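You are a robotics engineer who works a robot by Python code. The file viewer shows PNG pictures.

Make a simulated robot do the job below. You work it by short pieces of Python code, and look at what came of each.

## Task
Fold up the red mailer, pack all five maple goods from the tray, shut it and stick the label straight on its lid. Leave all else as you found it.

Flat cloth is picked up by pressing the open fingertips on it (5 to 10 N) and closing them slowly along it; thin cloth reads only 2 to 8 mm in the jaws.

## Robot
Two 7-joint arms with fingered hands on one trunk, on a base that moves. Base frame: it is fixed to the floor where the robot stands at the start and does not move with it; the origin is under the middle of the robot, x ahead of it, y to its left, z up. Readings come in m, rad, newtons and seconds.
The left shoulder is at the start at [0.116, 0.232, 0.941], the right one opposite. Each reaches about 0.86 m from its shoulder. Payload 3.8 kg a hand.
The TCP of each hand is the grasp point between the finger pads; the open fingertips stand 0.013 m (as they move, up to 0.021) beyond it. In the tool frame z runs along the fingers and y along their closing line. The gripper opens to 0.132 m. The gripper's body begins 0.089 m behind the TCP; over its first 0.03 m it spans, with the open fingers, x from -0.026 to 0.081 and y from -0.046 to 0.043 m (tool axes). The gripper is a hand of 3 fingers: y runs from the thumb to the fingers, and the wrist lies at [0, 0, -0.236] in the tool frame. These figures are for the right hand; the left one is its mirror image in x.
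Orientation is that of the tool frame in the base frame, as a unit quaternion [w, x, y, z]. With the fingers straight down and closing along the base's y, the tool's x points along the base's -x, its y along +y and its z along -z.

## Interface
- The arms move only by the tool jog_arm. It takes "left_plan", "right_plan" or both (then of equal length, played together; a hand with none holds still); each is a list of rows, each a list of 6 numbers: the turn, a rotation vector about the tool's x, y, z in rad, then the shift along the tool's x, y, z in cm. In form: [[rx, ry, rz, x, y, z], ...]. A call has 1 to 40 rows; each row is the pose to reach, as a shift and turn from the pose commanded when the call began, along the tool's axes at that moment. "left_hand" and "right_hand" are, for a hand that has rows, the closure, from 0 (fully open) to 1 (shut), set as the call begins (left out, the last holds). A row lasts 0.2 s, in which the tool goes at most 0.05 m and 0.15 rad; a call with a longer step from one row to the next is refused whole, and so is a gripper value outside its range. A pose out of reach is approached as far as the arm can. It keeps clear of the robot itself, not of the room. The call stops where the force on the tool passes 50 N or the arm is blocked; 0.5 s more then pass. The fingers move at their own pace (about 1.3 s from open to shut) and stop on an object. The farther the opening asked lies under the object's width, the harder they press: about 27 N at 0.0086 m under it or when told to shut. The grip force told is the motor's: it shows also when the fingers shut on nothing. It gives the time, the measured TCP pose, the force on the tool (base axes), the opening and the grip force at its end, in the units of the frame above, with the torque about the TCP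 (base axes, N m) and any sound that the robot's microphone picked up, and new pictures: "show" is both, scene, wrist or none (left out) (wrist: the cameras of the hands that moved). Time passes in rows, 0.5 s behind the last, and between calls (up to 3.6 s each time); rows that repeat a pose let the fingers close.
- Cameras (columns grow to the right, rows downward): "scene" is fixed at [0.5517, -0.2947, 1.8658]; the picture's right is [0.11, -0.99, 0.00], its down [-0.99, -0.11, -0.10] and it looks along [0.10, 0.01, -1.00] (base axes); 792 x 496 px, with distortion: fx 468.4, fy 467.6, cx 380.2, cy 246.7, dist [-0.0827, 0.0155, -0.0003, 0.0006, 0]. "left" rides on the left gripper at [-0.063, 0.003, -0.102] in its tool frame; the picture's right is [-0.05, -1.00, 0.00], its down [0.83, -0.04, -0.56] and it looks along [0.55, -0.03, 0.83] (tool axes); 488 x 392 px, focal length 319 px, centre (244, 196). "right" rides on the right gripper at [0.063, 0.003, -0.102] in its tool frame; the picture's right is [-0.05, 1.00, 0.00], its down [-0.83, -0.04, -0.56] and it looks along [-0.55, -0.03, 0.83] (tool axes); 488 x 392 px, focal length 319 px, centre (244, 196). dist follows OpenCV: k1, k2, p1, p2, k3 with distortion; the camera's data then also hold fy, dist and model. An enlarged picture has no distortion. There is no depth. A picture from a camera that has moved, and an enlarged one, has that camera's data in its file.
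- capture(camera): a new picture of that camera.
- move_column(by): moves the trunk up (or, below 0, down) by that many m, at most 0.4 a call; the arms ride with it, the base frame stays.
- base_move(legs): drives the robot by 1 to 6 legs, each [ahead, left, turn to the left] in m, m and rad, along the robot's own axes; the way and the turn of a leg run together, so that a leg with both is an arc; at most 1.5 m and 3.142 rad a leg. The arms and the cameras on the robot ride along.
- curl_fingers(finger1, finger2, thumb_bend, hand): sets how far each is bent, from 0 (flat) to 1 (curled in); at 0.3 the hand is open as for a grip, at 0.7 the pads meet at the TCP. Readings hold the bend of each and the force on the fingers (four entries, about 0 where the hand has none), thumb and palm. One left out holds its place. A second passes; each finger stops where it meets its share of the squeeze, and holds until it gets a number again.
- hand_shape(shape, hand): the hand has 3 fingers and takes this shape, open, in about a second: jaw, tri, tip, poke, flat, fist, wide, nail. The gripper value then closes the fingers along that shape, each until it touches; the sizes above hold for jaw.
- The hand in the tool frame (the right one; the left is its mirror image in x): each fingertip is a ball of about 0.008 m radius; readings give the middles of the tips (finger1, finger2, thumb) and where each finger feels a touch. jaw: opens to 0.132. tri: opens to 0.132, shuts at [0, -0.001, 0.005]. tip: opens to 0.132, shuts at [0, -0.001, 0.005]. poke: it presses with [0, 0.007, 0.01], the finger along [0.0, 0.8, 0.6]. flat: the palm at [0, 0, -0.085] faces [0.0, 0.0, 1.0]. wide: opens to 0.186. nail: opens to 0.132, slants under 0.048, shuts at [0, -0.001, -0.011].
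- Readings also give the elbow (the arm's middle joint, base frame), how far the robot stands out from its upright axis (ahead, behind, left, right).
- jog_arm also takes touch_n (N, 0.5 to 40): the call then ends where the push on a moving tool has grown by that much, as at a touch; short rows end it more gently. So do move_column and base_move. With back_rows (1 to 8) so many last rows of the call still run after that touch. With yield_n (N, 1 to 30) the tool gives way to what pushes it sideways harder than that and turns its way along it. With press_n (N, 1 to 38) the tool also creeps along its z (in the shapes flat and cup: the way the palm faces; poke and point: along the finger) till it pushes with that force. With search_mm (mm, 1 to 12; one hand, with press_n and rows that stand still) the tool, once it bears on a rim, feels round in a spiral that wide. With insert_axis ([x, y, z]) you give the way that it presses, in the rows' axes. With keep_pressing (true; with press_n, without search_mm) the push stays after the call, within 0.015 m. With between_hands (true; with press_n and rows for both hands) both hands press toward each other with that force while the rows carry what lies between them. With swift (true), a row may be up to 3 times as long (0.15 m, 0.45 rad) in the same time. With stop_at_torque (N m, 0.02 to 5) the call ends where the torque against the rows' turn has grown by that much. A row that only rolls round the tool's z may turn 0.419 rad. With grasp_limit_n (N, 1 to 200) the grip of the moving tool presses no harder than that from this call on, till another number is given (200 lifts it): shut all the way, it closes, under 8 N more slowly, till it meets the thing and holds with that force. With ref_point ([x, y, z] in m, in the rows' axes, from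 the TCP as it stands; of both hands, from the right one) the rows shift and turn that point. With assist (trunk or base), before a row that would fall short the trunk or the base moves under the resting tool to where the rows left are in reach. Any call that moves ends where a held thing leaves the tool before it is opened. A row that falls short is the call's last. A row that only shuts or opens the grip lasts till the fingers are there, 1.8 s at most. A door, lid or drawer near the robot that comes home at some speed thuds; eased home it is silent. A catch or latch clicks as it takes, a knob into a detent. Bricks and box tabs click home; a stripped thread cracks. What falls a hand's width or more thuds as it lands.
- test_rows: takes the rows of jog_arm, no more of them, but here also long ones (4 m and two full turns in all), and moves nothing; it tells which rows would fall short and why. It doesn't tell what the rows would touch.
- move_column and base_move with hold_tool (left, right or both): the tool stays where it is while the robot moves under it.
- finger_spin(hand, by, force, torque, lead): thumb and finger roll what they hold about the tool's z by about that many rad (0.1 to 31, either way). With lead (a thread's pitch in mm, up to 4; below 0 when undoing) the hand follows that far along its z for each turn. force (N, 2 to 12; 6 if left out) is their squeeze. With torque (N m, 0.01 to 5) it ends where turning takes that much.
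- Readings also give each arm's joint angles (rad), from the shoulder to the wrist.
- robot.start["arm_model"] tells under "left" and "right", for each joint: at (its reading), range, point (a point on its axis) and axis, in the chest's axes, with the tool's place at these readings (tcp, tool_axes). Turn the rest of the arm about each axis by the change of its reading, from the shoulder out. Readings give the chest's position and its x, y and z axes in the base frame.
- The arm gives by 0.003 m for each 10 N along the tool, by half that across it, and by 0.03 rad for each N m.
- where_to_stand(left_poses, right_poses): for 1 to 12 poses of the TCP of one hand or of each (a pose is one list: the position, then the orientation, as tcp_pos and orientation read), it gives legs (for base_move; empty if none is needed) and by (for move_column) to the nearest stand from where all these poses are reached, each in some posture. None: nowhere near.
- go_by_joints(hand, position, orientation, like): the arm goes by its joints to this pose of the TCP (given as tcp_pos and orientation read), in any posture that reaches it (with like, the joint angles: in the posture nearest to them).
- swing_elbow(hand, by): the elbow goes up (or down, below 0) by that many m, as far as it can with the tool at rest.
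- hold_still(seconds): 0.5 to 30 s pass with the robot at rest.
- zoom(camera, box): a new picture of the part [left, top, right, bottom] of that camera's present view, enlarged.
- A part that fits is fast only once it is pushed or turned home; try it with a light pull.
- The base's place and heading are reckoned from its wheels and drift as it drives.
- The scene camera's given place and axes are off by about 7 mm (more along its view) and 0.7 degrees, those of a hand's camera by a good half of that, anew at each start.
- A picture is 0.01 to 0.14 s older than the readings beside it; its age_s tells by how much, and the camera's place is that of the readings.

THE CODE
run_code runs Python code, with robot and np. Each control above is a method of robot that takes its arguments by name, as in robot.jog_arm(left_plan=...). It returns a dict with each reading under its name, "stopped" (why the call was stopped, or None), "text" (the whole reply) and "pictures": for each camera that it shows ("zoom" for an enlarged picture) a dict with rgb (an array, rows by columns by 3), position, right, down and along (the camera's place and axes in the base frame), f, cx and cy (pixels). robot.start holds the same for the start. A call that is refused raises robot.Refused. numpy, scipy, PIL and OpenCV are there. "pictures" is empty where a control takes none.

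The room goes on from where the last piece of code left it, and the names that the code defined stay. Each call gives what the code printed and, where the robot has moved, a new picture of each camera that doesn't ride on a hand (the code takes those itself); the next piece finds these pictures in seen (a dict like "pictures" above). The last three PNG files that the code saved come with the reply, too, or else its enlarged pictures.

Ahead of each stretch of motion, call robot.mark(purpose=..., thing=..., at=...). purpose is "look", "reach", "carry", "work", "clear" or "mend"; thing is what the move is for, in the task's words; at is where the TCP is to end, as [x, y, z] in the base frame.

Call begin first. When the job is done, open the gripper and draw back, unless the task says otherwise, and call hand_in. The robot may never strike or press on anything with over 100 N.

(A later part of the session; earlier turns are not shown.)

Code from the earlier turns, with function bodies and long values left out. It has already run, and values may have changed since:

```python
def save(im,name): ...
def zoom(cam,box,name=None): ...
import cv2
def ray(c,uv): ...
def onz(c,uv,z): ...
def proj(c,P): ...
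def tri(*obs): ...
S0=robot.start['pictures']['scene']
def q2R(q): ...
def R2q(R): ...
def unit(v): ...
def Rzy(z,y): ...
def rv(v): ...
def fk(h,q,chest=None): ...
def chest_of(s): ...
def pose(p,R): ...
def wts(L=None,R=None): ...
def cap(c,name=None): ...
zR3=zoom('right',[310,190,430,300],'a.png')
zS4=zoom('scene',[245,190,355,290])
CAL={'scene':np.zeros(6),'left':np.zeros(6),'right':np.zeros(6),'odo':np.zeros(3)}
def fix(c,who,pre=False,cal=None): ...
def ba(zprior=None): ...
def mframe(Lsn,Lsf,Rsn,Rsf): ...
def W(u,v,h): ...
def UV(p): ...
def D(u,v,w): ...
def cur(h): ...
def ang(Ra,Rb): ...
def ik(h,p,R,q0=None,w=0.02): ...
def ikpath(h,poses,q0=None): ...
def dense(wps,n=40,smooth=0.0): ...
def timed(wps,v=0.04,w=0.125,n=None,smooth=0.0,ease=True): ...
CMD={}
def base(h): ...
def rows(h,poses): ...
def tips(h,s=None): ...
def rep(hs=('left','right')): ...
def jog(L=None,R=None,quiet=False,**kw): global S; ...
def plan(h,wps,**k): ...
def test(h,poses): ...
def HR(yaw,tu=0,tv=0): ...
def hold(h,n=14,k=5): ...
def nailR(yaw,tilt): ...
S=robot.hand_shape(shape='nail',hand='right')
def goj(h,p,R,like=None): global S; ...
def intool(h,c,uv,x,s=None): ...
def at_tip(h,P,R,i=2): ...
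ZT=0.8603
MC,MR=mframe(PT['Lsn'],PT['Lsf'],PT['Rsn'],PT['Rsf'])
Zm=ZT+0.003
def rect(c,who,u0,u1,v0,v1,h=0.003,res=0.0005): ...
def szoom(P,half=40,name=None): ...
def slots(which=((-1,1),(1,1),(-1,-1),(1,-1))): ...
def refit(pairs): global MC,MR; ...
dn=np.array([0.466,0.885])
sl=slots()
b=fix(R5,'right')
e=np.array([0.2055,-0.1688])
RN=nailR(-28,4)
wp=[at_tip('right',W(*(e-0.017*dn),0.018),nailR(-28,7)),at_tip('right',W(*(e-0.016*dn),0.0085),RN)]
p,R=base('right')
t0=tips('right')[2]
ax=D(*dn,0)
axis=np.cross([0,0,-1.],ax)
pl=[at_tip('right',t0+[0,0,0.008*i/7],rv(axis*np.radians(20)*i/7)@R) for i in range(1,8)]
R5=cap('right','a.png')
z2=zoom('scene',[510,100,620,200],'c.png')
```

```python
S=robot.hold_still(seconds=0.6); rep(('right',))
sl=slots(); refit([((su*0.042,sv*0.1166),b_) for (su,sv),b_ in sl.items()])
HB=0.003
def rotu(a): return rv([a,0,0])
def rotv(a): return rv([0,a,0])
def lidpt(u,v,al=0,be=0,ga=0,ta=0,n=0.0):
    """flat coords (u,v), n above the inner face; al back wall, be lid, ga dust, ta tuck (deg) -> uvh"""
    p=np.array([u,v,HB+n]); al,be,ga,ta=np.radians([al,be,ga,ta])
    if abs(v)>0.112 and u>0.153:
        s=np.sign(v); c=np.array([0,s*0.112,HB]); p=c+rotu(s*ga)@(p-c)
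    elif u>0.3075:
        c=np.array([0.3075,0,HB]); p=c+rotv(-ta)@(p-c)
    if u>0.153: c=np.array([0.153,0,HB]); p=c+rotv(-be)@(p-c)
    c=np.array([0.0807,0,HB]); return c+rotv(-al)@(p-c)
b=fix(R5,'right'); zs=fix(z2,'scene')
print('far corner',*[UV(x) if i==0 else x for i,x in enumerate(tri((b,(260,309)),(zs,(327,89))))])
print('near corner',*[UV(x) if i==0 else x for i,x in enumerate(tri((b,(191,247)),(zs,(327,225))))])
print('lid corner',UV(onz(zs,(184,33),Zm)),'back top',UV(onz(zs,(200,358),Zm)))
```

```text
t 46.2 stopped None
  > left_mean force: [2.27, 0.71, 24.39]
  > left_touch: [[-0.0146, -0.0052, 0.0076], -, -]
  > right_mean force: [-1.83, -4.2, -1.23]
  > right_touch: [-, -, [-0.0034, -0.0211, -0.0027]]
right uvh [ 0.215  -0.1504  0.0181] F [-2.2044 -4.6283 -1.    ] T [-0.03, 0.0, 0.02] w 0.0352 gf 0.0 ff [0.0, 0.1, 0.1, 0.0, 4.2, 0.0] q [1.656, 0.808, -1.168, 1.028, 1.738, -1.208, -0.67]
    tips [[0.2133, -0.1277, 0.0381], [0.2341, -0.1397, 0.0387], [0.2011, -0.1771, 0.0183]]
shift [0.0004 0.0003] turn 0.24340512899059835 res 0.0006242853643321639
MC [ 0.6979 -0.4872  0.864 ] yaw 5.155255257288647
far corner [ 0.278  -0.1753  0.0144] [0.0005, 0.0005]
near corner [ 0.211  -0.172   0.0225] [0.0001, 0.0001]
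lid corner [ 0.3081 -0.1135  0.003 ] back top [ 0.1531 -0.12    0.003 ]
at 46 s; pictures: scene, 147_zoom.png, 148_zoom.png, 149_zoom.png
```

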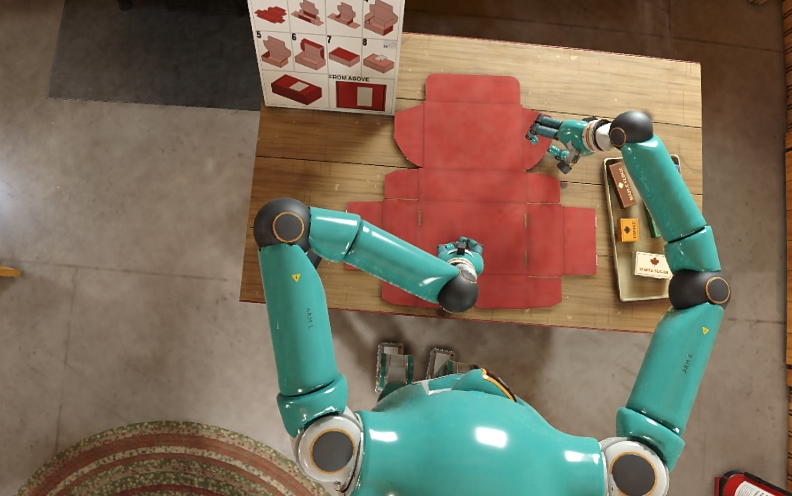

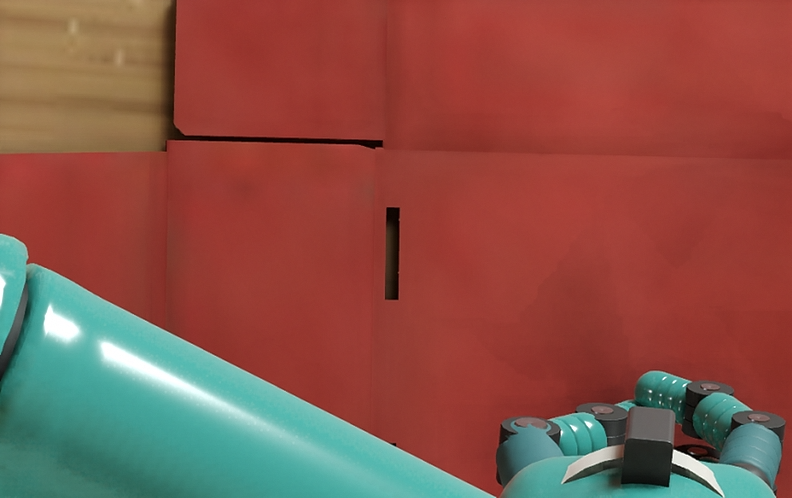

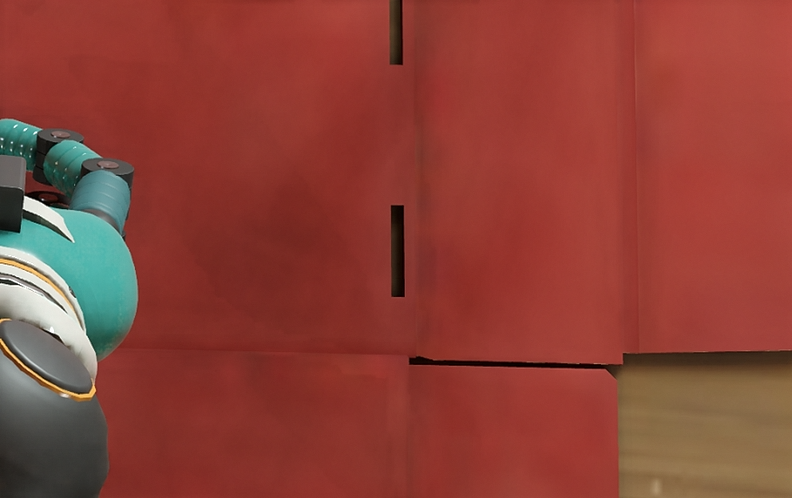

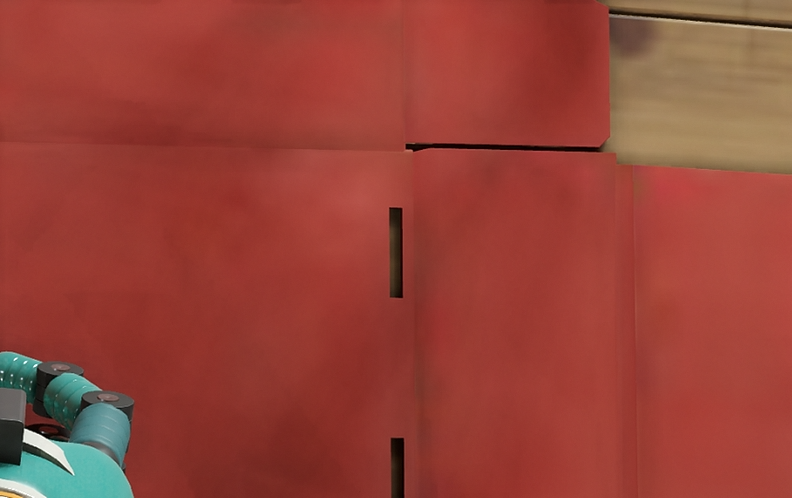

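```python
p,R=base('right'); NAIL=np.array([0,0.006,0.0094])
nt=np.array(S['right_fingertips'][2])+NAIL; c0=p+R@nt; print(UV(c0))
d=0.057; th0=np.radians(10); pl=[]
for i in range(1,11):
    th=th0+np.radians(36)*i/10
    c=c0+D(0,d*(np.cos(th0)-np.cos(th)),d*(np.sin(th)-np.sin(th0))); Ri=rv(D(1,0,0)*np.radians(-14)*i/10)@R
    pl.append((c-Ri@nt,Ri))
print(pl[-1][1][:,2])
jog(R=pl,press_n=4,insert_axis=[float(x) for x in R.T@unit(D(0.42,0.88,-0.2))],keep_pressing=True); print(S['right_fingertips'])
R5=cap('right','a.png'); z2=zoom('scene',[500,100,610,200],'c.png')
```

```text
[ 0.2044 -0.1701  0.0121]
[ 0.1751  0.1449 -0.9738]
t 48.7 stopped None
  > left_touch: [[-0.0142, -0.0048, 0.0067], -, -]
  > right joints allow a turn about the tool's z of: [3.491, -2.443]
right uvh [ 0.2193 -0.1232  0.0406] F [ 0.1722 -0.3168 -0.2   ] T [0.0, 0.01, 0.02] w 0.0346 gf 0.0 ff [0.0, 0.0, 0.0, 0.1, 0.0, 0.0] q [1.81, 0.686, -1.283, 1.0, 1.578, -1.328, -0.51]
    tips [[0.2177, -0.0963, 0.0545], [0.2385, -0.1079, 0.0579], [0.2053, -0.149, 0.0473]]
[[0.0122, 0.0258, -0.0104], [-0.0118, 0.0252, -0.0114], [-0.0002, -0.0274, -0.0124]]
at 49 s; pictures: scene, a.png, c.png
```

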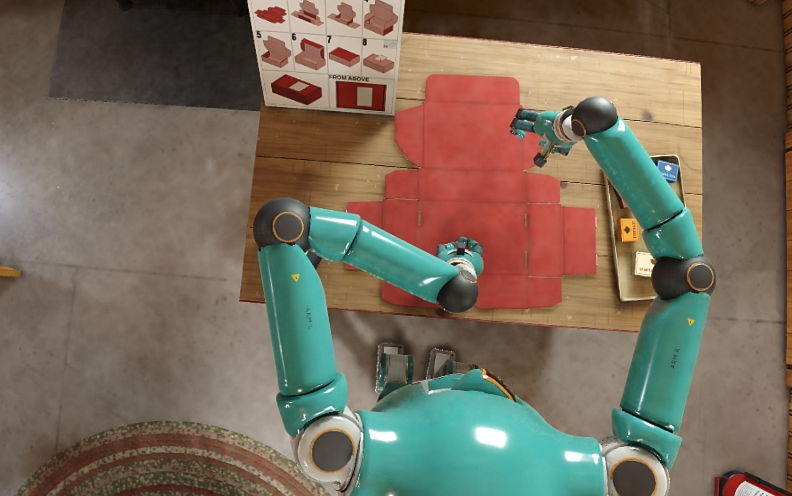

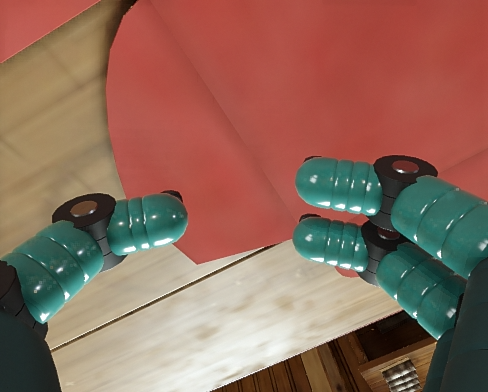

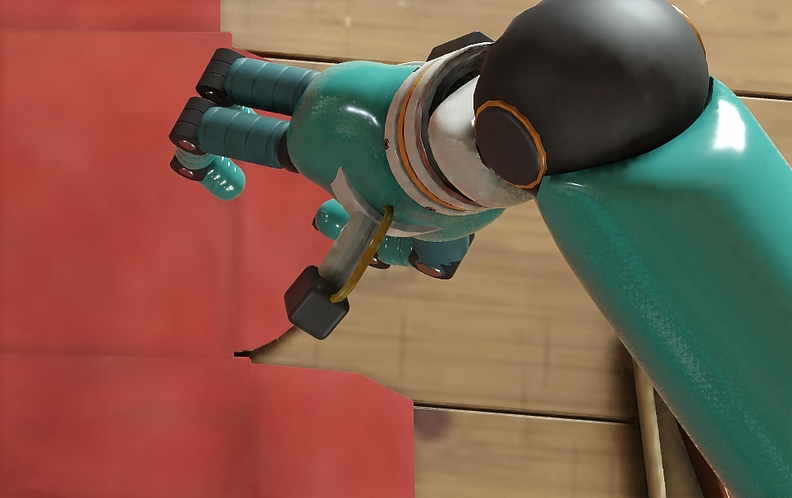

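```python
b=fix(R5,'right')
for dh in (0,0.003,0.006,0.009,0.012): 
    print(dh,[UV(onz(b,uv,Zm+dh)).round(4) for uv in ((198,264),(112,150),(107,86))])
zoom('right',[70,0,290,176],'a.png'); zoom('scene',[505,135,575,185],'b.png')
L3=cap('left','c.png')
```

```text
0 [array([ 0.279, -0.175,  0.003]), array([ 0.1929, -0.16  ,  0.003 ]), array([ 0.1718, -0.1426,  0.003 ])]
0.003 [array([ 0.2759, -0.1732,  0.006 ]), array([ 0.1918, -0.1585,  0.006 ]), array([ 0.1712, -0.1415,  0.006 ])]
0.006 [array([ 0.2727, -0.1714,  0.009 ]), array([ 0.1907, -0.157 ,  0.009 ]), array([ 0.1706, -0.1405,  0.009 ])]
0.009 [array([ 0.2695, -0.1695,  0.012 ]), array([ 0.1896, -0.1556,  0.012 ]), array([ 0.17  , -0.1394,  0.012 ])]
0.012 [array([ 0.2663, -0.1677,  0.015 ]), array([ 0.1884, -0.1541,  0.015 ]), array([ 0.1694, -0.1384,  0.015 ])]
at 49 s; pictures: a.png, b.png, c.png
```

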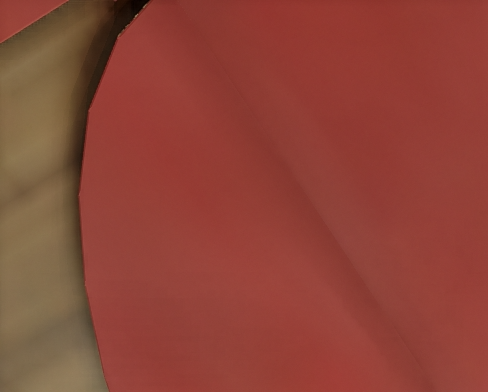

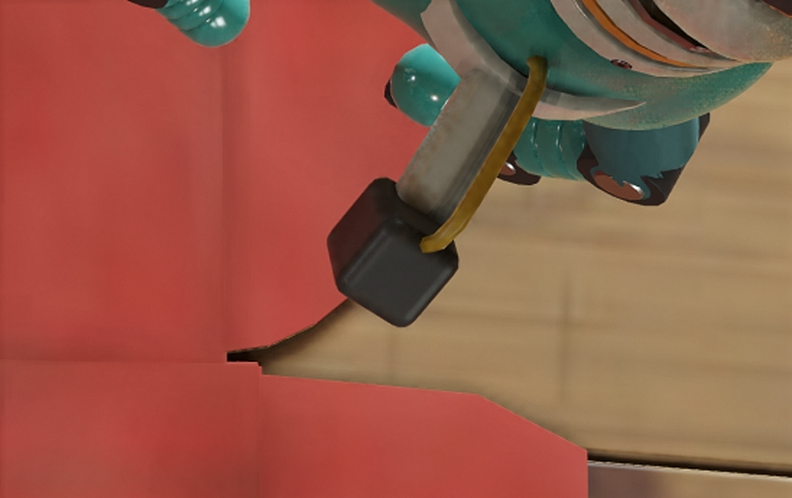

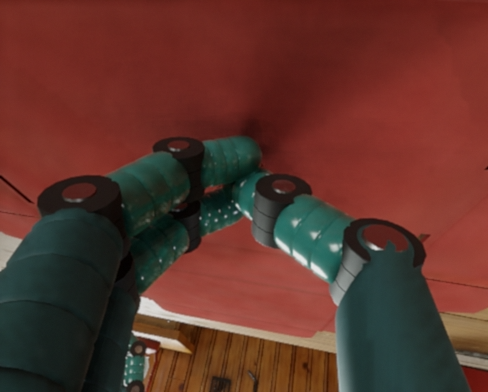

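```python
sl=slots(); refit([((su*0.042,sv*0.1166),b_) for (su,sv),b_ in sl.items()])
zE=zoom('scene',[340,270,620,350])
im,us,vs=rect(zE,'scene',-0.215,-0.12,-0.26,0.26,h=0.0,res=0.0005); save(im,'a.png'); print(us[0],vs[0],im.shape)
for j in (40,200,520,840,1000):
    col=im[:,j-3:j+4].mean(1); print(round(vs[j],3),[(round(us[i],4),col[i].astype(int).tolist()) for i in range(64,150,6)])
```

```text
shift [ 0. -0.] turn 0.02394360135274249 res 0.0006490805959309259
MC [ 0.698  -0.4872  0.864 ] yaw 5.1791988586413895
-0.12 0.26 (190, 1040, 3)
0.24 [(np.float64(-0.152), [133, 106, 69]), (np.float64(-0.155), [131, 102, 65]), (np.float64(-0.158), [130, 101, 63]), (np.float64(-0.161), [123, 91, 59]), (np.float64(-0.164), [110, 46, 37]), (np.float64(-0.167), [81, 64, 53]), (np.float64(-0.17), [76, 61, 50]), (np.float64(-0.173), [77, 61, 50]), (np.float64(-0.176), [79, 63, 52]), (np.float64(-0.179), [83, 67, 55]), (np.float64(-0.182), [96, 83, 70]), (np.float64(-0.185), [112, 101, 87]), (np.float64(-0.188), [118, 106, 94]), (np.float64(-0.191), [125, 113, 102]), (np.float64(-0.194), [133, 121, 109])]
0.16 [(np.float64(-0.152), [59, 36, 20]), (np.float64(-0.155), [78, 50, 28]), (np.float64(-0.158), [91, 61, 35]), (np.float64(-0.161), [100, 68, 41]), (np.float64(-0.164), [97, 65, 38]), (np.float64(-0.167), [32, 7, 3]), (np.float64(-0.17), [93, 69, 59]), (np.float64(-0.173), [114, 102, 90]), (np.float64(-0.176), [111, 101, 89]), (np.float64(-0.179), [103, 92, 81]), (np.float64(-0.182), [98, 86, 74]), (np.float64(-0.185), [95, 83, 71]), (np.float64(-0.188), [85, 73, 62]), (np.float64(-0.191), [72, 60, 49]), (np.float64(-0.194), [64, 51, 41])]
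-0.0 [(np.float64(-0.152), [112, 86, 52]), (np.float64(-0.155), [116, 89, 54]), (np.float64(-0.158), [119, 90, 56]), (np.float64(-0.161), [126, 97, 62]), (np.float64(-0.164), [134, 106, 67]), (np.float64(-0.167), [136, 108, 70]), (np.float64(-0.17), [126, 98, 61]), (np.float64(-0.173), [136, 107, 71]), (np.float64(-0.176), [57, 22, 13]), (np.float64(-0.179), [101, 56, 48]), (np.float64(-0.182), [71, 59, 48]), (np.float64(-0.185), [72, 59, 48]), (np.float64(-0.188), [74, 60, 49]), (np.float64(-0.191), [74, 61, 50]), (np.float64(-0.194), [75, 62, 51])]
-0.16 [(np.float64(-0.152), [83, 58, 35]), (np.float64(-0.155), [102, 75, 45]), (np.float64(-0.158), [128, 100, 60]), (np.float64(-0.161), [137, 108, 66]), (np.float64(-0.164), [148, 121, 76]), (np.float64(-0.167), [151, 122, 78]), (np.float64(-0.17), [150, 121, 77]), (np.float64(-0.173), [151, 121, 79]), (np.float64(-0.176), [145, 117, 73]), (np.float64(-0.179), [148, 119, 76]), (np.float64(-0.182), [147, 118, 76]), (np.float64(-0.185), [61, 26, 11]), (np.float64(-0.188), [114, 64, 55]), (np.float64(-0.191), [65, 50, 38]), (np.float64(-0.194), [63, 47, 36])]
-0.24 [(np.float64(-0.152), [142, 111, 73]), (np.float64(-0.155), [140, 110, 72]), (np.float64(-0.158), [133, 104, 67]), (np.float64(-0.161), [129, 100, 64]), (np.float64(-0.164), [136, 107, 70]), (np.float64(-0.167), [143, 113, 74]), (np.float64(-0.17), [140, 110, 71]), (np.float64(-0.173), [143, 112, 73]), (np.float64(-0.176), [142, 111, 72]), (np.float64(-0.179), [136, 105, 67]), (np.float64(-0.182), [142, 112, 73]), (np.float64(-0.185), [144, 113, 74]), (np.float64(-0.188), [163, 133, 98]), (np.float64(-0.191), [133, 68, 59]), (np.float64(-0.194), [121, 106, 94])]
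at 49 s; pictures: a.png
```

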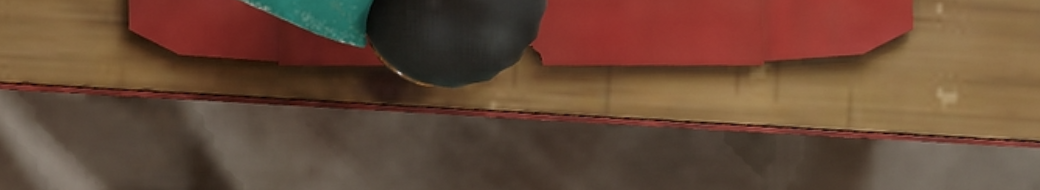

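```python
c=fix(zR3,'right',True)
for uv in ((55,210),(148,63)): p=onz(c,uv,ZT); print('stand',p,UV(p))
print(UV(onz(fix(zS4,'scene'),(582,200),ZT)))
for uv in ((604,157),(620,301)): print('tray',UV(onz(fix(S0,'scene'),uv,ZT+0.015)))
RA=HR(0,15,33); print(MR.T@RA)
pl=plan('right',[at_tip('right',W(0.215,-0.198,0.03),RA)],v=0.02); test('right',pl); print(ikpath('right',pl)[-1])
```

```text
stand [ 0.6826 -0.1904  0.8603] [ 0.0115  0.297  -0.    ]
stand [ 0.5837 -0.1508  0.8603] [-0.0834  0.3454  0.    ]
[0.0106 0.2964 0.    ]
tray [ 0.1884 -0.2933  0.015 ]
tray [-0.1313 -0.321   0.015 ]
[[-0.9736 -0.0641  0.2193]
 [ 0.0641  0.8447  0.5314]
 [-0.2193  0.5314 -0.8183]]
right test: every row is in reach
right fingertips at the last pose, as now bent (base frame): [[0.911, -0.619, 0.914], [0.935, -0.619, 0.919], [0.93, -0.663, 0.89]]
(array([ 1.542 ,  0.8658, -0.9827,  1.0193,  1.8367, -1.2019, -1.3081]), 0.0, 0.0, array([ 0.6058, -0.8645,  1.0849]))
at 49 s; pictures: scene
```

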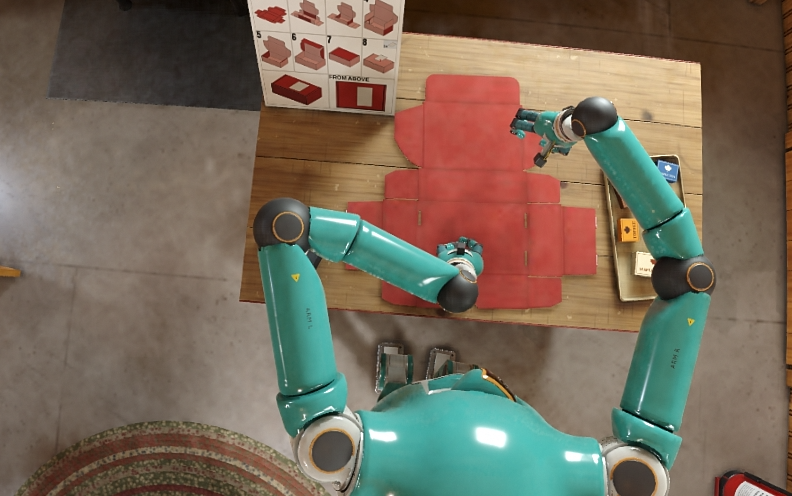

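```python
robot.mark(purpose='reach',thing='red mailer (lid flap)',at=list(map(float,pl[-1][0])))
pl=plan('right',[at_tip('right',W(0.215,-0.198,0.034),RA)],v=0.02); jog(R=pl,quiet=True)
hold('left',n=12,k=3)
pL0=np.array(S['left_tcp_pos'])
robot.mark(purpose='work',thing='red mailer (slide its front over the table edge)',at=list(map(float,pL0+D(-0.13,0,0))))
S=robot.base_move(legs=[[-0.129,-0.014,0.0]]); CMD.clear(); rep(); print(S['robot x, y, heading'],S['chest position'],np.array(S['left_tcp_pos'])-pL0)
```

```text
t 51.3 stopped None
  > left_mean force: [2.38, 0.57, 17.24]
  > left_touch: [[-0.012, -0.0029, 0.0073], -, -]
  > right_mean force: [-0.01, 0.07, -0.21]
  > left joints allow a turn about the tool's z of: [1.396, -6.283]
left uvh [-0.0189  0.0265  0.0186] F [ 2.3992 -0.1171 12.2   ] T [0.04, 0.07, 0.0] w 0.0 gf 11.6 ff [20.5, 0.0, 0.0, 0.1, 0.0, 0.0] q [1.937, 0.834, -1.595, 2.292, -2.126, 1.302, -2.653]
    tips [[-0.0288, 0.0272, 0.0119], [-0.0067, 0.0236, 0.0209], [-0.0175, 0.0299, 0.0143]]
t 53.0 stopped None
  > left_touch: [[-0.0131, -0.0026, 0.0065], -, -]
left uvh [-0.1549  0.0279  0.0199] F [-3.3587 -0.4988 12.9   ] T [0.02, 0.18, 0.06] w 0.0 gf 12.0 ff [24.4, 0.0, 0.1, 0.1, 0.0, 0.1] q [1.936, 0.833, -1.595, 2.293, -2.124, 1.302, -2.651]
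    tips [[-0.1648, 0.0286, 0.0132], [-0.1426, 0.025, 0.0222], [-0.1534, 0.0312, 0.0156]]
right uvh [ 0.0839 -0.1645  0.0398] F [ 0.5976 -0.0542  0.9   ] T [0.0, -0.01, -0.02] w 0.0347 gf 0.0 ff [0.0, 0.0, 0.1, 0.1, 0.1, 0.0] q [1.553, 0.866, -0.997, 1.016, 1.848, -1.196, -1.311]
    tips [[0.0679, -0.1476, 0.0593], [0.0911, -0.15, 0.0651], [0.0833, -0.1943, 0.0354]]
[0.1236, -0.4894, -0.011] [0.147, -0.4919, 1.1288] [-0.1355 -0.0109  0.0013]
at 53 s; pictures: scene
```

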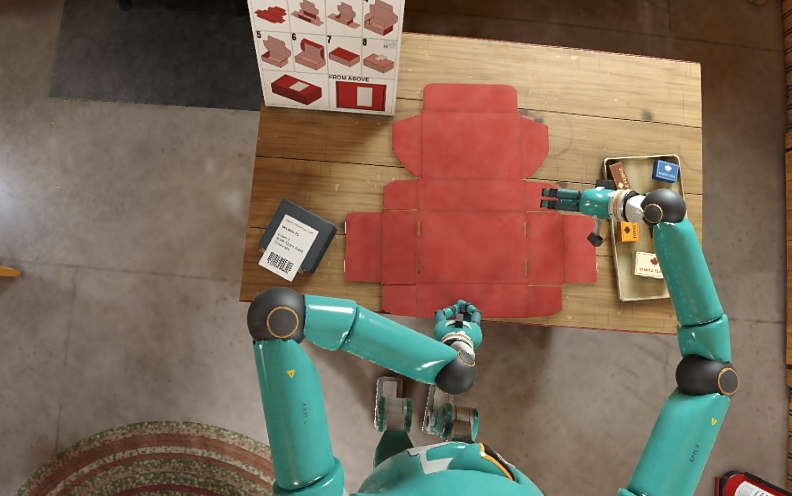

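```python
MC=MC+MR@np.array([-0.021,0.002,0]); sl=slots(); print(sl); refit([((su*0.042,sv*0.1166),b_) for (su,sv),b_ in sl.items()])
zoom('scene',[365,285,445,335],'a.png'); zoom('scene',[490,290,570,340],'b.png')
L3=cap('left','c.png'); rep()
```

```text
{(-1, 1): (np.float64(-0.04387005471380474), np.float64(0.11555675505050503)), (1, 1): (np.float64(0.040085675335570455), np.float64(0.11681549916107381)), (-1, -1): (np.float64(-0.0405159130816506), np.float64(-0.11851736172080773)), (1, -1): (np.float64(0.04360245525470398), np.float64(-0.11737994492886646))}
shift [-0.0002 -0.0009] turn 0.8379099181334884 res 0.0005253483610285214
MC [ 0.6768 -0.488   0.864 ] yaw 6.017108776774878
t 53.0 stopped None
  > left_touch: [[-0.0131, -0.0026, 0.0065], -, -]
left uvh [-0.1333  0.0287  0.0199] F [-3.3657 -0.4497 12.9   ] T [0.02, 0.18, 0.06] w 0.0 gf 12.0 ff [24.4, 0.0, 0.1, 0.1, 0.0, 0.1] q [1.936, 0.833, -1.595, 2.293, -2.124, 1.302, -2.651]
    tips [[-0.1432, 0.0296, 0.0132], [-0.1211, 0.0257, 0.0222], [-0.1318, 0.032, 0.0156]]
right uvh [ 0.1027 -0.1672  0.0398] F [ 0.5967 -0.0629  0.9   ] T [0.0, -0.01, -0.02] w 0.0347 gf 0.0 ff [0.0, 0.0, 0.1, 0.1, 0.1, 0.0] q [1.553, 0.866, -0.997, 1.016, 1.848, -1.196, -1.311]
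    tips [[0.0869, -0.15, 0.0593], [0.1101, -0.1528, 0.0651], [0.1016, -0.1969, 0.0354]]
at 53 s; pictures: a.png, b.png, c.png
```

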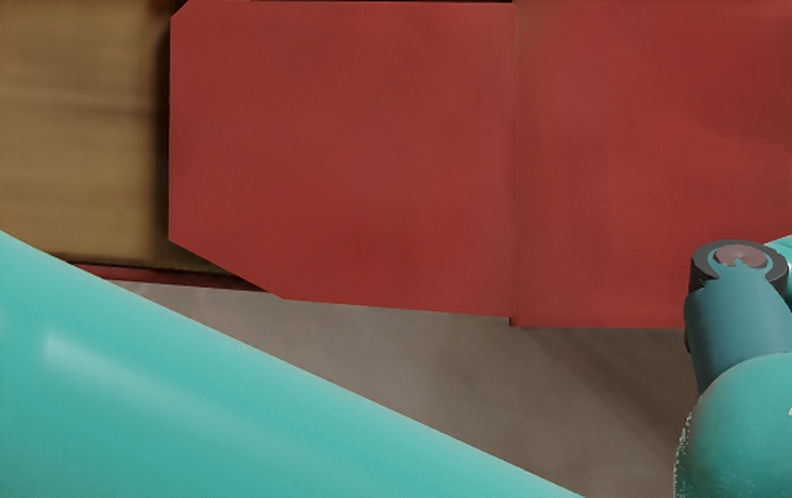

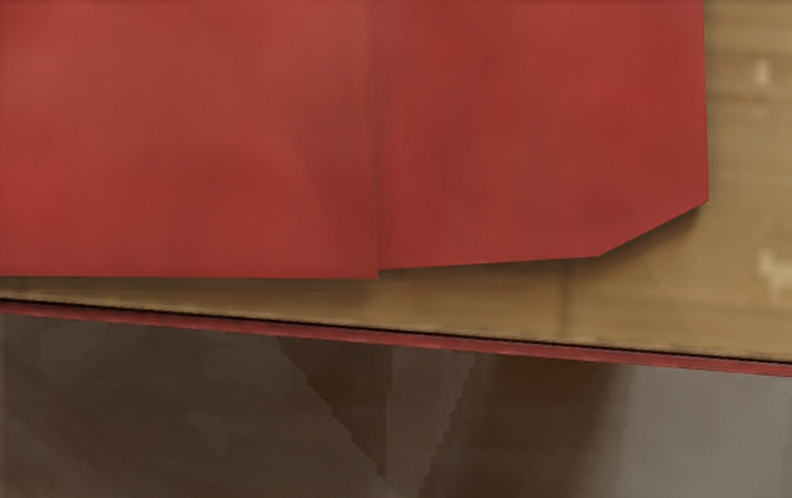

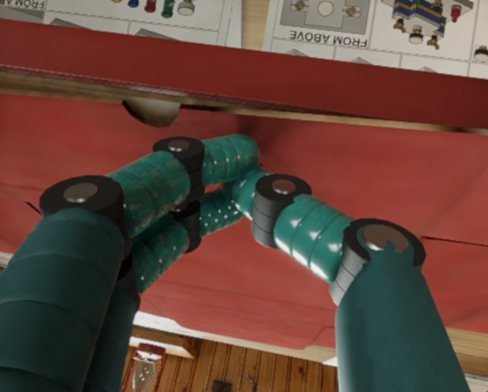

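```python
def outline(al=0,be=0,ga=(0,0),ta=0,fr=0):
    segs=[]
    for s in (1,-1):
        g=ga[0] if s==1 else ga[1]
        segs.append([lidpt(u,s*v,al,be,g,ta) for u,v in [(0.1558,0.1125),(0.157,0.126),(0.1644,0.1393),(0.179,0.1538),(0.1998,0.1666),(0.2218,0.176),(0.2778,0.176),(0.300,0.113)]])
        segs.append([lidpt(u,s*v,al,be,0,ta) for u,v in [(0.1531,0.1119),(0.3074,0.1119),(0.3076,0.107),(0.36,0.105),(0.3745,0.089),(0.3745,0)]])
        segs.append([lidpt(u,s*v,al) for u,v in [(0.0807,0.12),(0.1523,0.12),(0.147,0.170),(0.134,0.1947),(0.0847,0.1947),(0.083,0.12)]])
        c=np.array([-0.0807,0,HB])
        segs.append([c+rotv(np.radians(fr))@(np.array([u,s*v,HB])-c) for u,v in [(-0.1515,0.01),(-0.1515,0.1207),(-0.147,0.170),(-0.1347,0.1945),(-0.085,0.1945),(-0.083,0.12)]])
        segs.append([np.array([u,s*v,HB]) for u,v in [(-0.0807,0),(-0.0807,0.1967),(-0.076,0.202),(-0.0733,0.2737),(0.0733,0.2737),(0.076,0.202),(0.0803,0.1967),(0.0803,0)]])
        for su in (1,-1): segs.append([np.array([su*0.042+a,s*0.1166+b_,HB]) for a,b_ in [(-.016,-.002),(.016,-.002),(.016,.002),(-.016,.002),(-.016,-.002)]])
    return segs
def overlay(c,who,segs,k=2,col=(0,255,255)):
    im=cv2.resize(np.ascontiguousarray(c['rgb']),None,fx=k,fy=k,interpolation=cv2.INTER_CUBIC); cc=fix(c,who)
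    for sg in segs:
        P=np.array([W(*p) for p in sg])
        for a,b_ in zip(P[:-1],P[1:]):
            Q=np.linspace(a,b_,8); ok=(Q-cc['position'])@cc['along']>0.02
            if ok.sum()>1: cv2.polylines(im,[np.clip((proj(cc,Q[ok])+0.5)*k-0.5,-1e4,1e4).round().astype(np.int32)],False,col,1,cv2.LINE_AA)
    return im
R5=cap('right'); save(overlay(R5,'right',outline()),'a.png'); save(overlay(L3,'left',outline()),'b.png')
```

```text
at 53 s; pictures: a.png, b.png
```

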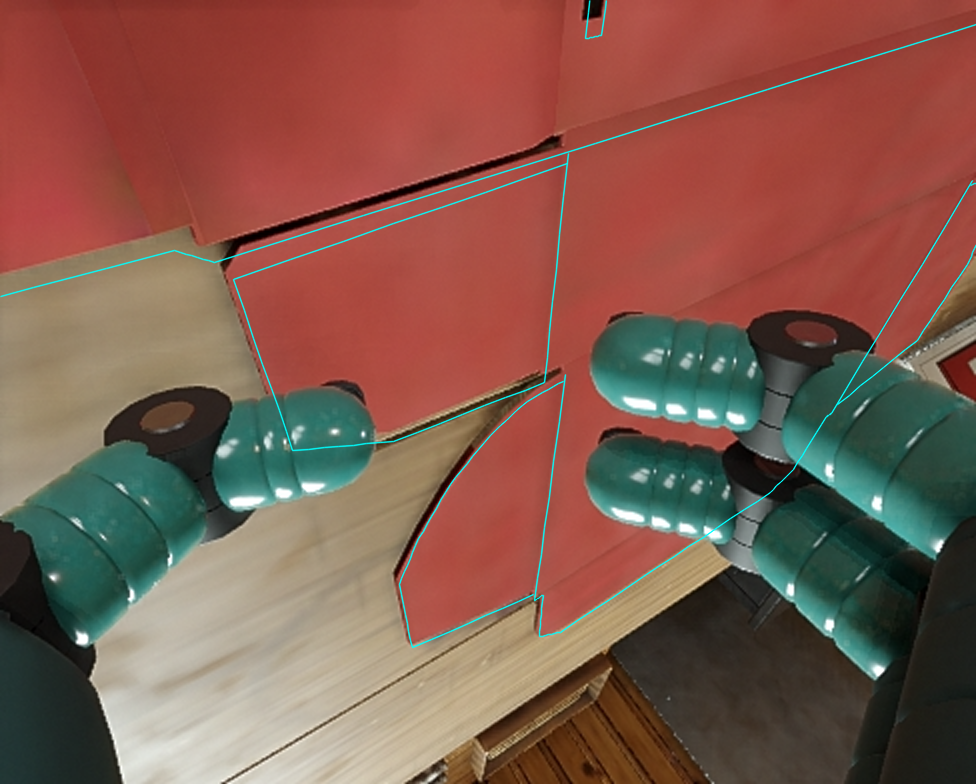

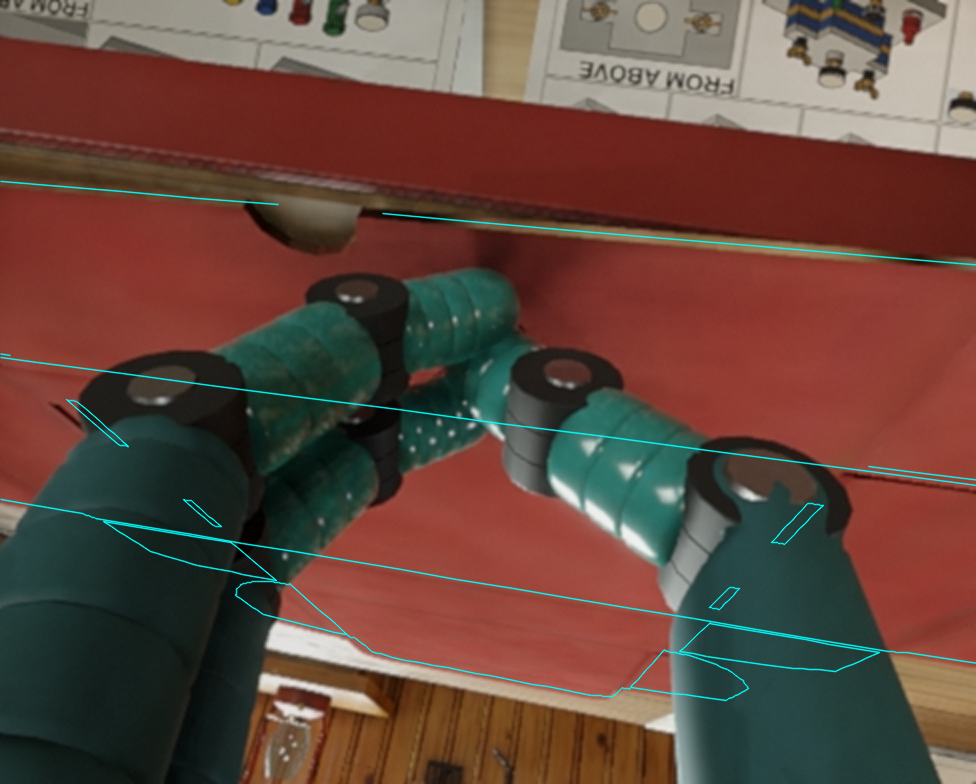

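```python
CAL['odo2']=np.array([-0.003,-0.003,0.0])
def fix(c,who,pre=False,cal=None):
    """pre: 1 = before the first drive, 2 = between first and second drive, 0 = now"""
    cal=cal or CAL
    e=cal[who]; A=np.c_[c['right'],c['down'],c['along']]
    p=np.array(c['position'])+A@e[:3]; A=A@rv(e[3:])
    chain=['odo','odo2'] if (pre==1 or who=='scene') else (['odo2'] if pre==2 else [])
    for k in chain:
        o=cal.get(k,np.zeros(3)); Ro=rv([0,0,o[2]]); c0=np.array([0.26,-0.48,0]); p=Ro@(p-c0)+c0+[o[0],o[1],0]; A=Ro@A
    d=dict(c); d.update(position=p,right=A[:,0],down=A[:,1],along=A[:,2]); return d
MC=MC+[-0.003,-0.003,0]
EDGE=np.array([0.5182-0.003,-0.5035-0.003,ZT]); EDIR=np.radians(2.0)
RV=HR(180,0,0)
robot.mark(purpose='mend',thing='red mailer (new hold with open fingertips)',at=list(map(float,W(-0.06,0.0,0.016))))
plL=plan('left',[(W(-0.12,0.025,0.05),HR(180,18,-7)),(W(-0.06,0.0,0.05),RV),(W(-0.06,0.0,0.026),RV)],v=0.02,w=0.08,smooth=0.015,n=9)
plR=plan('right',[at_tip('right',W(0.095,-0.218,0.034),RA)],v=0.02,n=len(plL))
jog(L=plL,R=plR,left_hand=0.0)
jog(L=plan('left',[(W(-0.06,0.0,0.008),RV)],v=0.003,ease=False),touch_n=4); print(S['left_fingertips'])
L3=cap('left','a.png')
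```

```text
t 54.5 stopped None
  > left hand out of reach, approached as far as the arm can: row 5 (row 5: joint 7 at its end (1 is at the shoulder); short by 0.003 m and 0.017 rad)
  > left joints allow a turn about the tool's z of: [0.0, -5.934]
  > right joints allow a turn about the tool's z of: [4.712, -1.571]
left uvh [-0.0918  0.0151  0.0482] F [-0.1935  1.0259 -1.    ] T [0.02, 0.03, 0.01] w 0.1315 gf 0.1 ff [0.1, 0.0, 0.1, 0.0, 0.0, 0.1] q [2.025, 0.78, -1.522, 1.915, -1.611, 1.306, -3.009]
    tips [[-0.1035, -0.0595, 0.0453], [-0.0793, -0.0588, 0.0498], [-0.0906, 0.0893, 0.0395]]
right uvh [ 0.1007 -0.1771  0.0373] F [-0.2723 -0.6752 -0.3   ] T [-0.01, -0.01, -0.02] w 0.0347 gf 0.0 ff [0.1, 0.0, 0.0, 0.0, 0.0, 0.1] q [1.538, 0.899, -0.983, 1.04, 1.854, -1.203, -1.323]
    tips [[0.085, -0.1599, 0.0568], [0.1081, -0.1627, 0.0626], [0.0997, -0.2069, 0.0329]]
t 55.4 stopped None
  > left hand out of reach, approached as far as the arm can: row 2 (row 2: joint 7 at its end (1 is at the shoulder); short by 0.004 m and 0.017 rad)
  > left joints allow a turn about the tool's z of: [0.0, -5.934]
left uvh [-0.0886  0.0147  0.0463] F [0.4188 0.157  0.5   ] T [0.01, -0.02, 0.02] w 0.1315 gf 0.1 ff [0.1, 0.0, 0.1, 0.0, 0.0, 0.0] q [2.07, 0.773, -1.599, 1.901, -1.583, 1.241, -3.007]
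    tips [[-0.0997, -0.06, 0.0434], [-0.0756, -0.0591, 0.0479], [-0.088, 0.0889, 0.0376]]
[[-0.0124, 0.0743, 0.0056], [0.0122, 0.0738, 0.0052], [0.0001, -0.0746, 0.0041]]
at 55 s; pictures: scene, a.png
```

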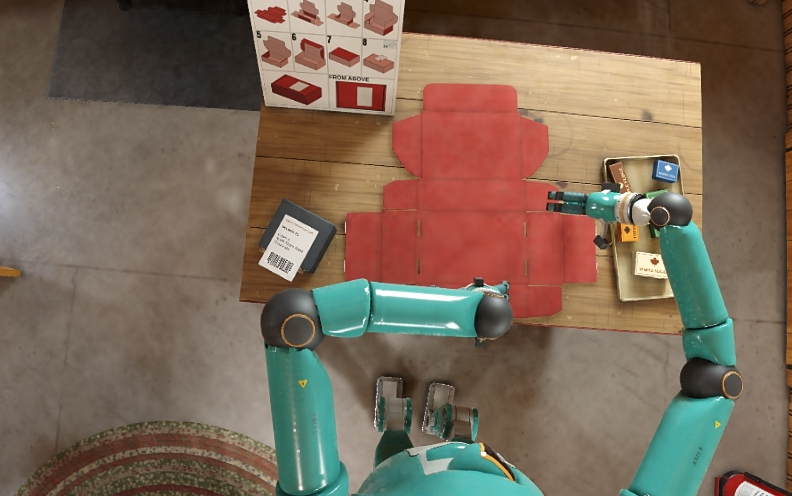

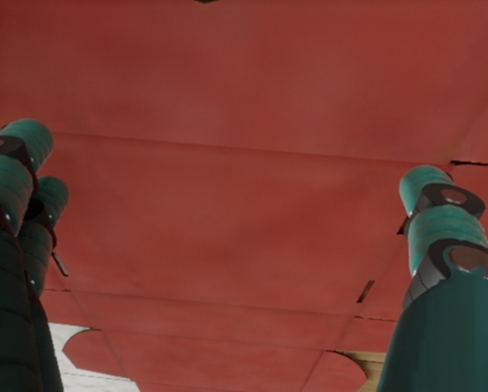

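```python
LV=(L3,dict(S))
def short(h,poses):
    t=robot.test_rows(**{h+'_plan':rows(h,poses)})['text'].split('\n')[0]
    if 'every row is in reach' not in t: print(h,'TEST:',t[:500]); return True
    return False
RV=HR(-150,0,0)
pl=plan('left',[(W(-0.038,0.035,0.04),RV),(W(-0.038,0.035,0.024),RV)],v=0.02,w=0.1,smooth=0.01)
if not short('left',pl):
    jog(L=pl,quiet=True)
    jog(L=plan('left',[(W(-0.038,0.035,0.006),RV)],v=0.003,ease=False),touch_n=5)
```

```text
t 59.3 stopped stopped in row 7 (left hand): the force on the tool changed by as much as was asked; the commanded pose now lies on the row's line, as far along as the tool got
  > left_touch: [[-0.0108, 0.0742, 0.0121], [0.012, 0.0746, 0.0112], [0.0003, -0.0749, 0.0121]]
  > left joints allow a turn about the tool's z of: [0.175, -6.283]
  > stopped in row 7 (left hand): the force on the tool changed by as much as was asked; the commanded pose now lies on the row's line, as far along as the tool got
left uvh [-0.0384  0.034   0.015 ] F [-0.2564  0.4292  1.3   ] T [-0.02, -0.01, 0.0] w 0.1315 gf 0.2 ff [0.6, 0.6, 0.0, 0.1, 0.8, 0.1] q [1.983, 0.719, -1.611, 1.557, -1.396, 1.297, -2.85]
    tips [[-0.0112, -0.0357, 0.0094], [0.009, -0.0238, 0.0098], [-0.0756, 0.0987, 0.0108]]
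at 59 s; pictures: scene
```

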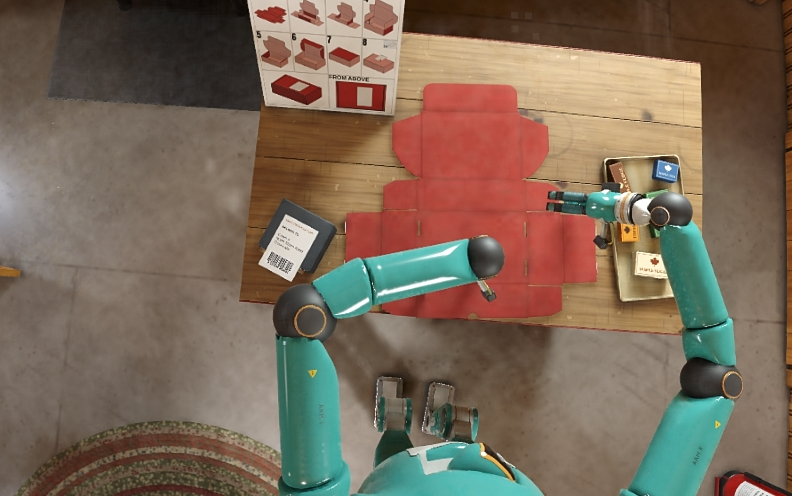

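```python
p,R=base('left'); MR2=rv([0,0,EDIR]); u2=MR2[:,0]
MC2=MC.copy(); MC2=MC2-u2*((MC-EDGE)@u2-0.045); print(MC2)
dR=MR2@MR.T; p2=MC2+dR@(p-MC); R2_=dR@R
pl=[(p,R)]*2+timed([(p,R),(p2,R2_)],v=0.012)
robot.mark(purpose='work',thing='red mailer (slide its front over the table edge)',at=list(map(float,p2)))
if not short('left',pl):
    jog(L=pl,press_n=8,keep_pressing=True)
    MC,MR=MC2,MR2
    sl=slots(); print(sl)
    if len(sl)>1: refit([((su*0.042,sv*0.1166),b_) for (su,sv),b_ in sl.items()])
    rep()
R5=cap('right'); L3=cap('left'); save(overlay(R5,'right',outline()),'a.png'); save(overlay(L3,'left',outline()),'b.png')
```

```text
[ 0.5598 -0.495   0.864 ]
t 62.4 stopped None
  > left_touch: [[-0.0124, 0.0729, 0.0117], [0.0111, 0.0739, 0.0122], [0.0001, -0.0734, 0.0117]]
  > left joints allow a turn about the tool's z of: [0.349, -5.585]
left uvh [-0.1494  0.0438  0.0139] F [2.5491 0.3346 7.1   ] T [-0.11, -0.09, 0.08] w 0.1315 gf 0.1 ff [2.4, 2.0, 0.1, 0.1, 2.6, 0.0] q [2.002, 0.796, -1.607, 2.004, -1.504, 1.258, -2.529]
    tips [[-0.1281, -0.0272, 0.0103], [-0.1058, -0.017, 0.0093], [-0.1826, 0.1097, 0.008]]
{}
t 62.4 stopped None
  > left_touch: [[-0.0124, 0.0729, 0.0117], [0.0111, 0.0739, 0.0122], [0.0001, -0.0734, 0.0117]]
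  > left joints allow a turn about the tool's z of: [0.349, -5.585]
left uvh [-0.0381  0.0332  0.0139] F [2.5194 0.5124 7.1   ] T [-0.11, -0.09, 0.08] w 0.1315 gf 0.1 ff [2.4, 2.0, 0.1, 0.1, 2.6, 0.0] q [2.002, 0.796, -1.607, 2.004, -1.504, 1.258, -2.529]
    tips [[-0.0118, -0.0361, 0.0103], [0.0097, -0.0244, 0.0093], [-0.0758, 0.0966, 0.008]]
right uvh [ 0.227  -0.1713  0.0365] F [-0.4822  0.5171  0.5   ] T [0.01, 0.03, 0.0] w 0.0347 gf 0.1 ff [0.0, 0.0, 0.1, 0.0, 0.1, 0.1] q [1.529, 0.89, -0.986, 1.026, 1.855, -1.199, -1.332]
    tips [[0.2101, -0.1553, 0.056], [0.2334, -0.1565, 0.0618], [0.2281, -0.2011, 0.0321]]
at 62 s; pictures: scene, a.png, b.png
```

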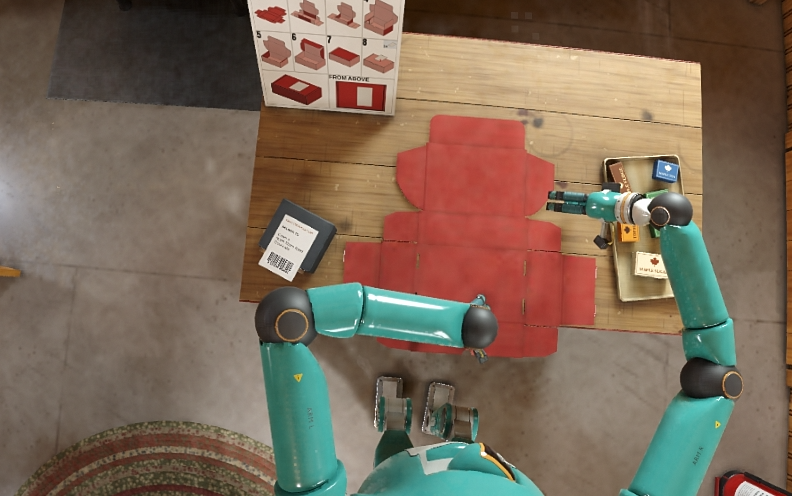

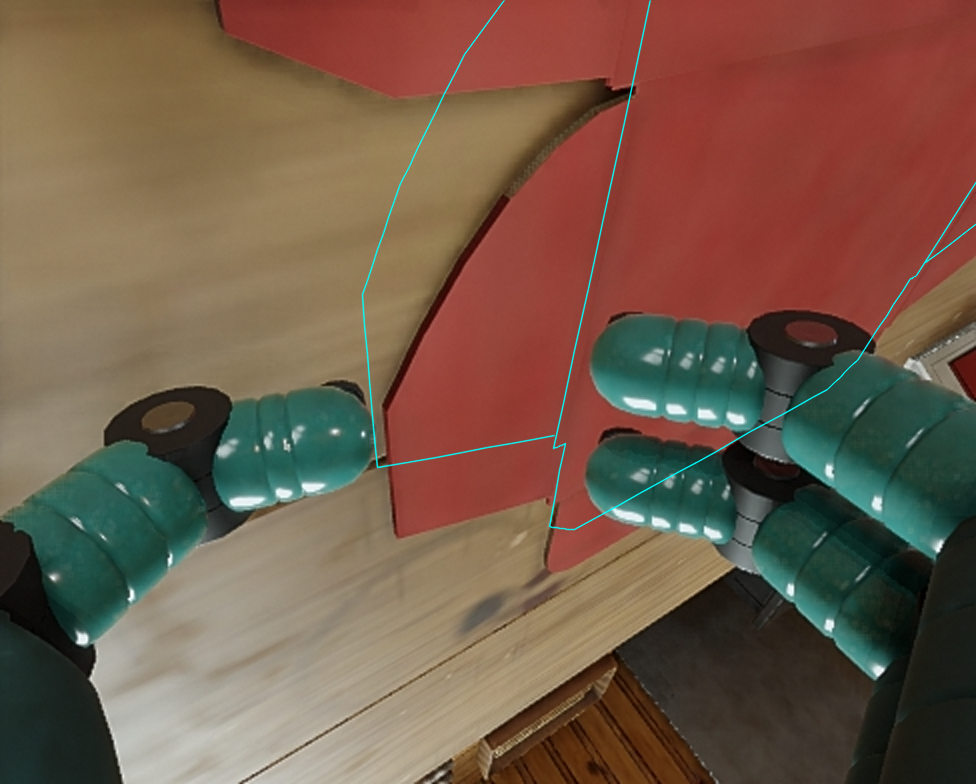

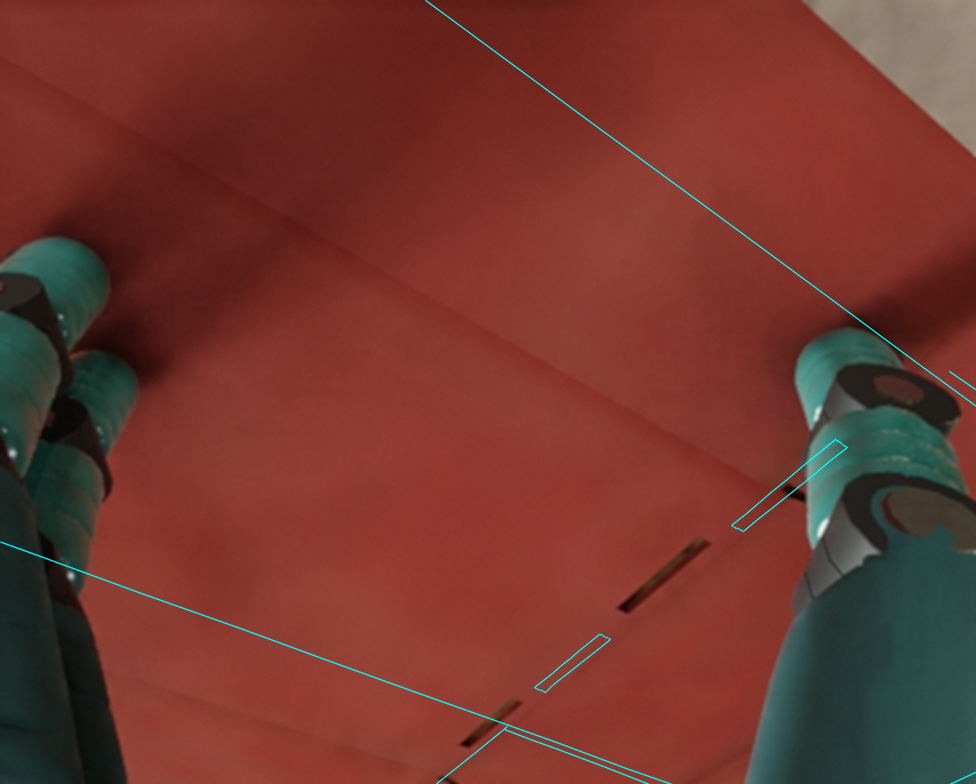

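```python
MC=MC+MR@np.array([0.043,0,0]); sl=slots(); print(sl); refit([((su*0.042,sv*0.1166),b_) for (su,sv),b_ in sl.items()])
rep(); print('edge u',UV(EDGE))
zA=zoom('left',[0,105,80,215]); zB=zoom('left',[385,150,465,225]); ims=[]
for z,ii in ((zA,(0,1)),(zB,(2,))):
    im=z['rgb'].copy(); c=fix(z,'left')
    for i in ii:
        t=tips('left')[i]; u,v=proj(c,t)[0]; print(i,u,v); cv2.circle(im,(int(u),int(v)),int(0.0088*c['f']/((t-c['position'])@c['along'])),(255,255,0),1)
    ims.append(im)
save(np.hstack(ims),'c.png')
save(overlay(R5,'right',outline()),'a.png'); save(overlay(L3,'left',outline()),'b.png')
```

```text
{(1, 1): (np.float64(0.032658021839563185), np.float64(0.11644397312053757)), (-1, -1): (np.float64(-0.04825083298625576), np.float64(-0.11888883798417327)), (1, -1): (np.float64(0.03571506211180122), np.float64(-0.11772777284826975))}
shift [-0.0078 -0.0014] turn 0.794523164258973 res 0.0006615350234273482
MC [ 0.595  -0.4951  0.864 ] yaw 2.794523164258973
t 62.4 stopped None
  > left_touch: [[-0.0124, 0.0729, 0.0117], [0.0111, 0.0739, 0.0122], [0.0001, -0.0734, 0.0117]]
  > left joints allow a turn about the tool's z of: [0.349, -5.585]
left uvh [-0.0728  0.0356  0.0139] F [2.5263 0.4774 7.1   ] T [-0.11, -0.09, 0.08] w 0.1315 gf 0.1 ff [2.4, 2.0, 0.1, 0.1, 2.6, 0.0] q [2.002, 0.796, -1.607, 2.004, -1.504, 1.258, -2.529]
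    tips [[-0.0475, -0.0341, 0.0103], [-0.0258, -0.0226, 0.0093], [-0.1096, 0.0995, 0.008]]
right uvh [ 0.1895 -0.1726  0.0365] F [-0.475   0.5238  0.5   ] T [0.01, 0.03, 0.0] w 0.0347 gf 0.1 ff [0.0, 0.0, 0.1, 0.0, 0.1, 0.1] q [1.529, 0.89, -0.986, 1.026, 1.855, -1.199, -1.332]
    tips [[0.1728, -0.1563, 0.056], [0.1961, -0.1578, 0.0618], [0.1901, -0.2024, 0.0321]]
edge u [-0.0803 -0.0075  0.    ]
0 122.74389143544545 101.64458778659127
1 190.50408018472194 303.2136605492725
2 260.6947322366517 141.56293758261967
at 62 s; pictures: c.png, a.png, b.png
```

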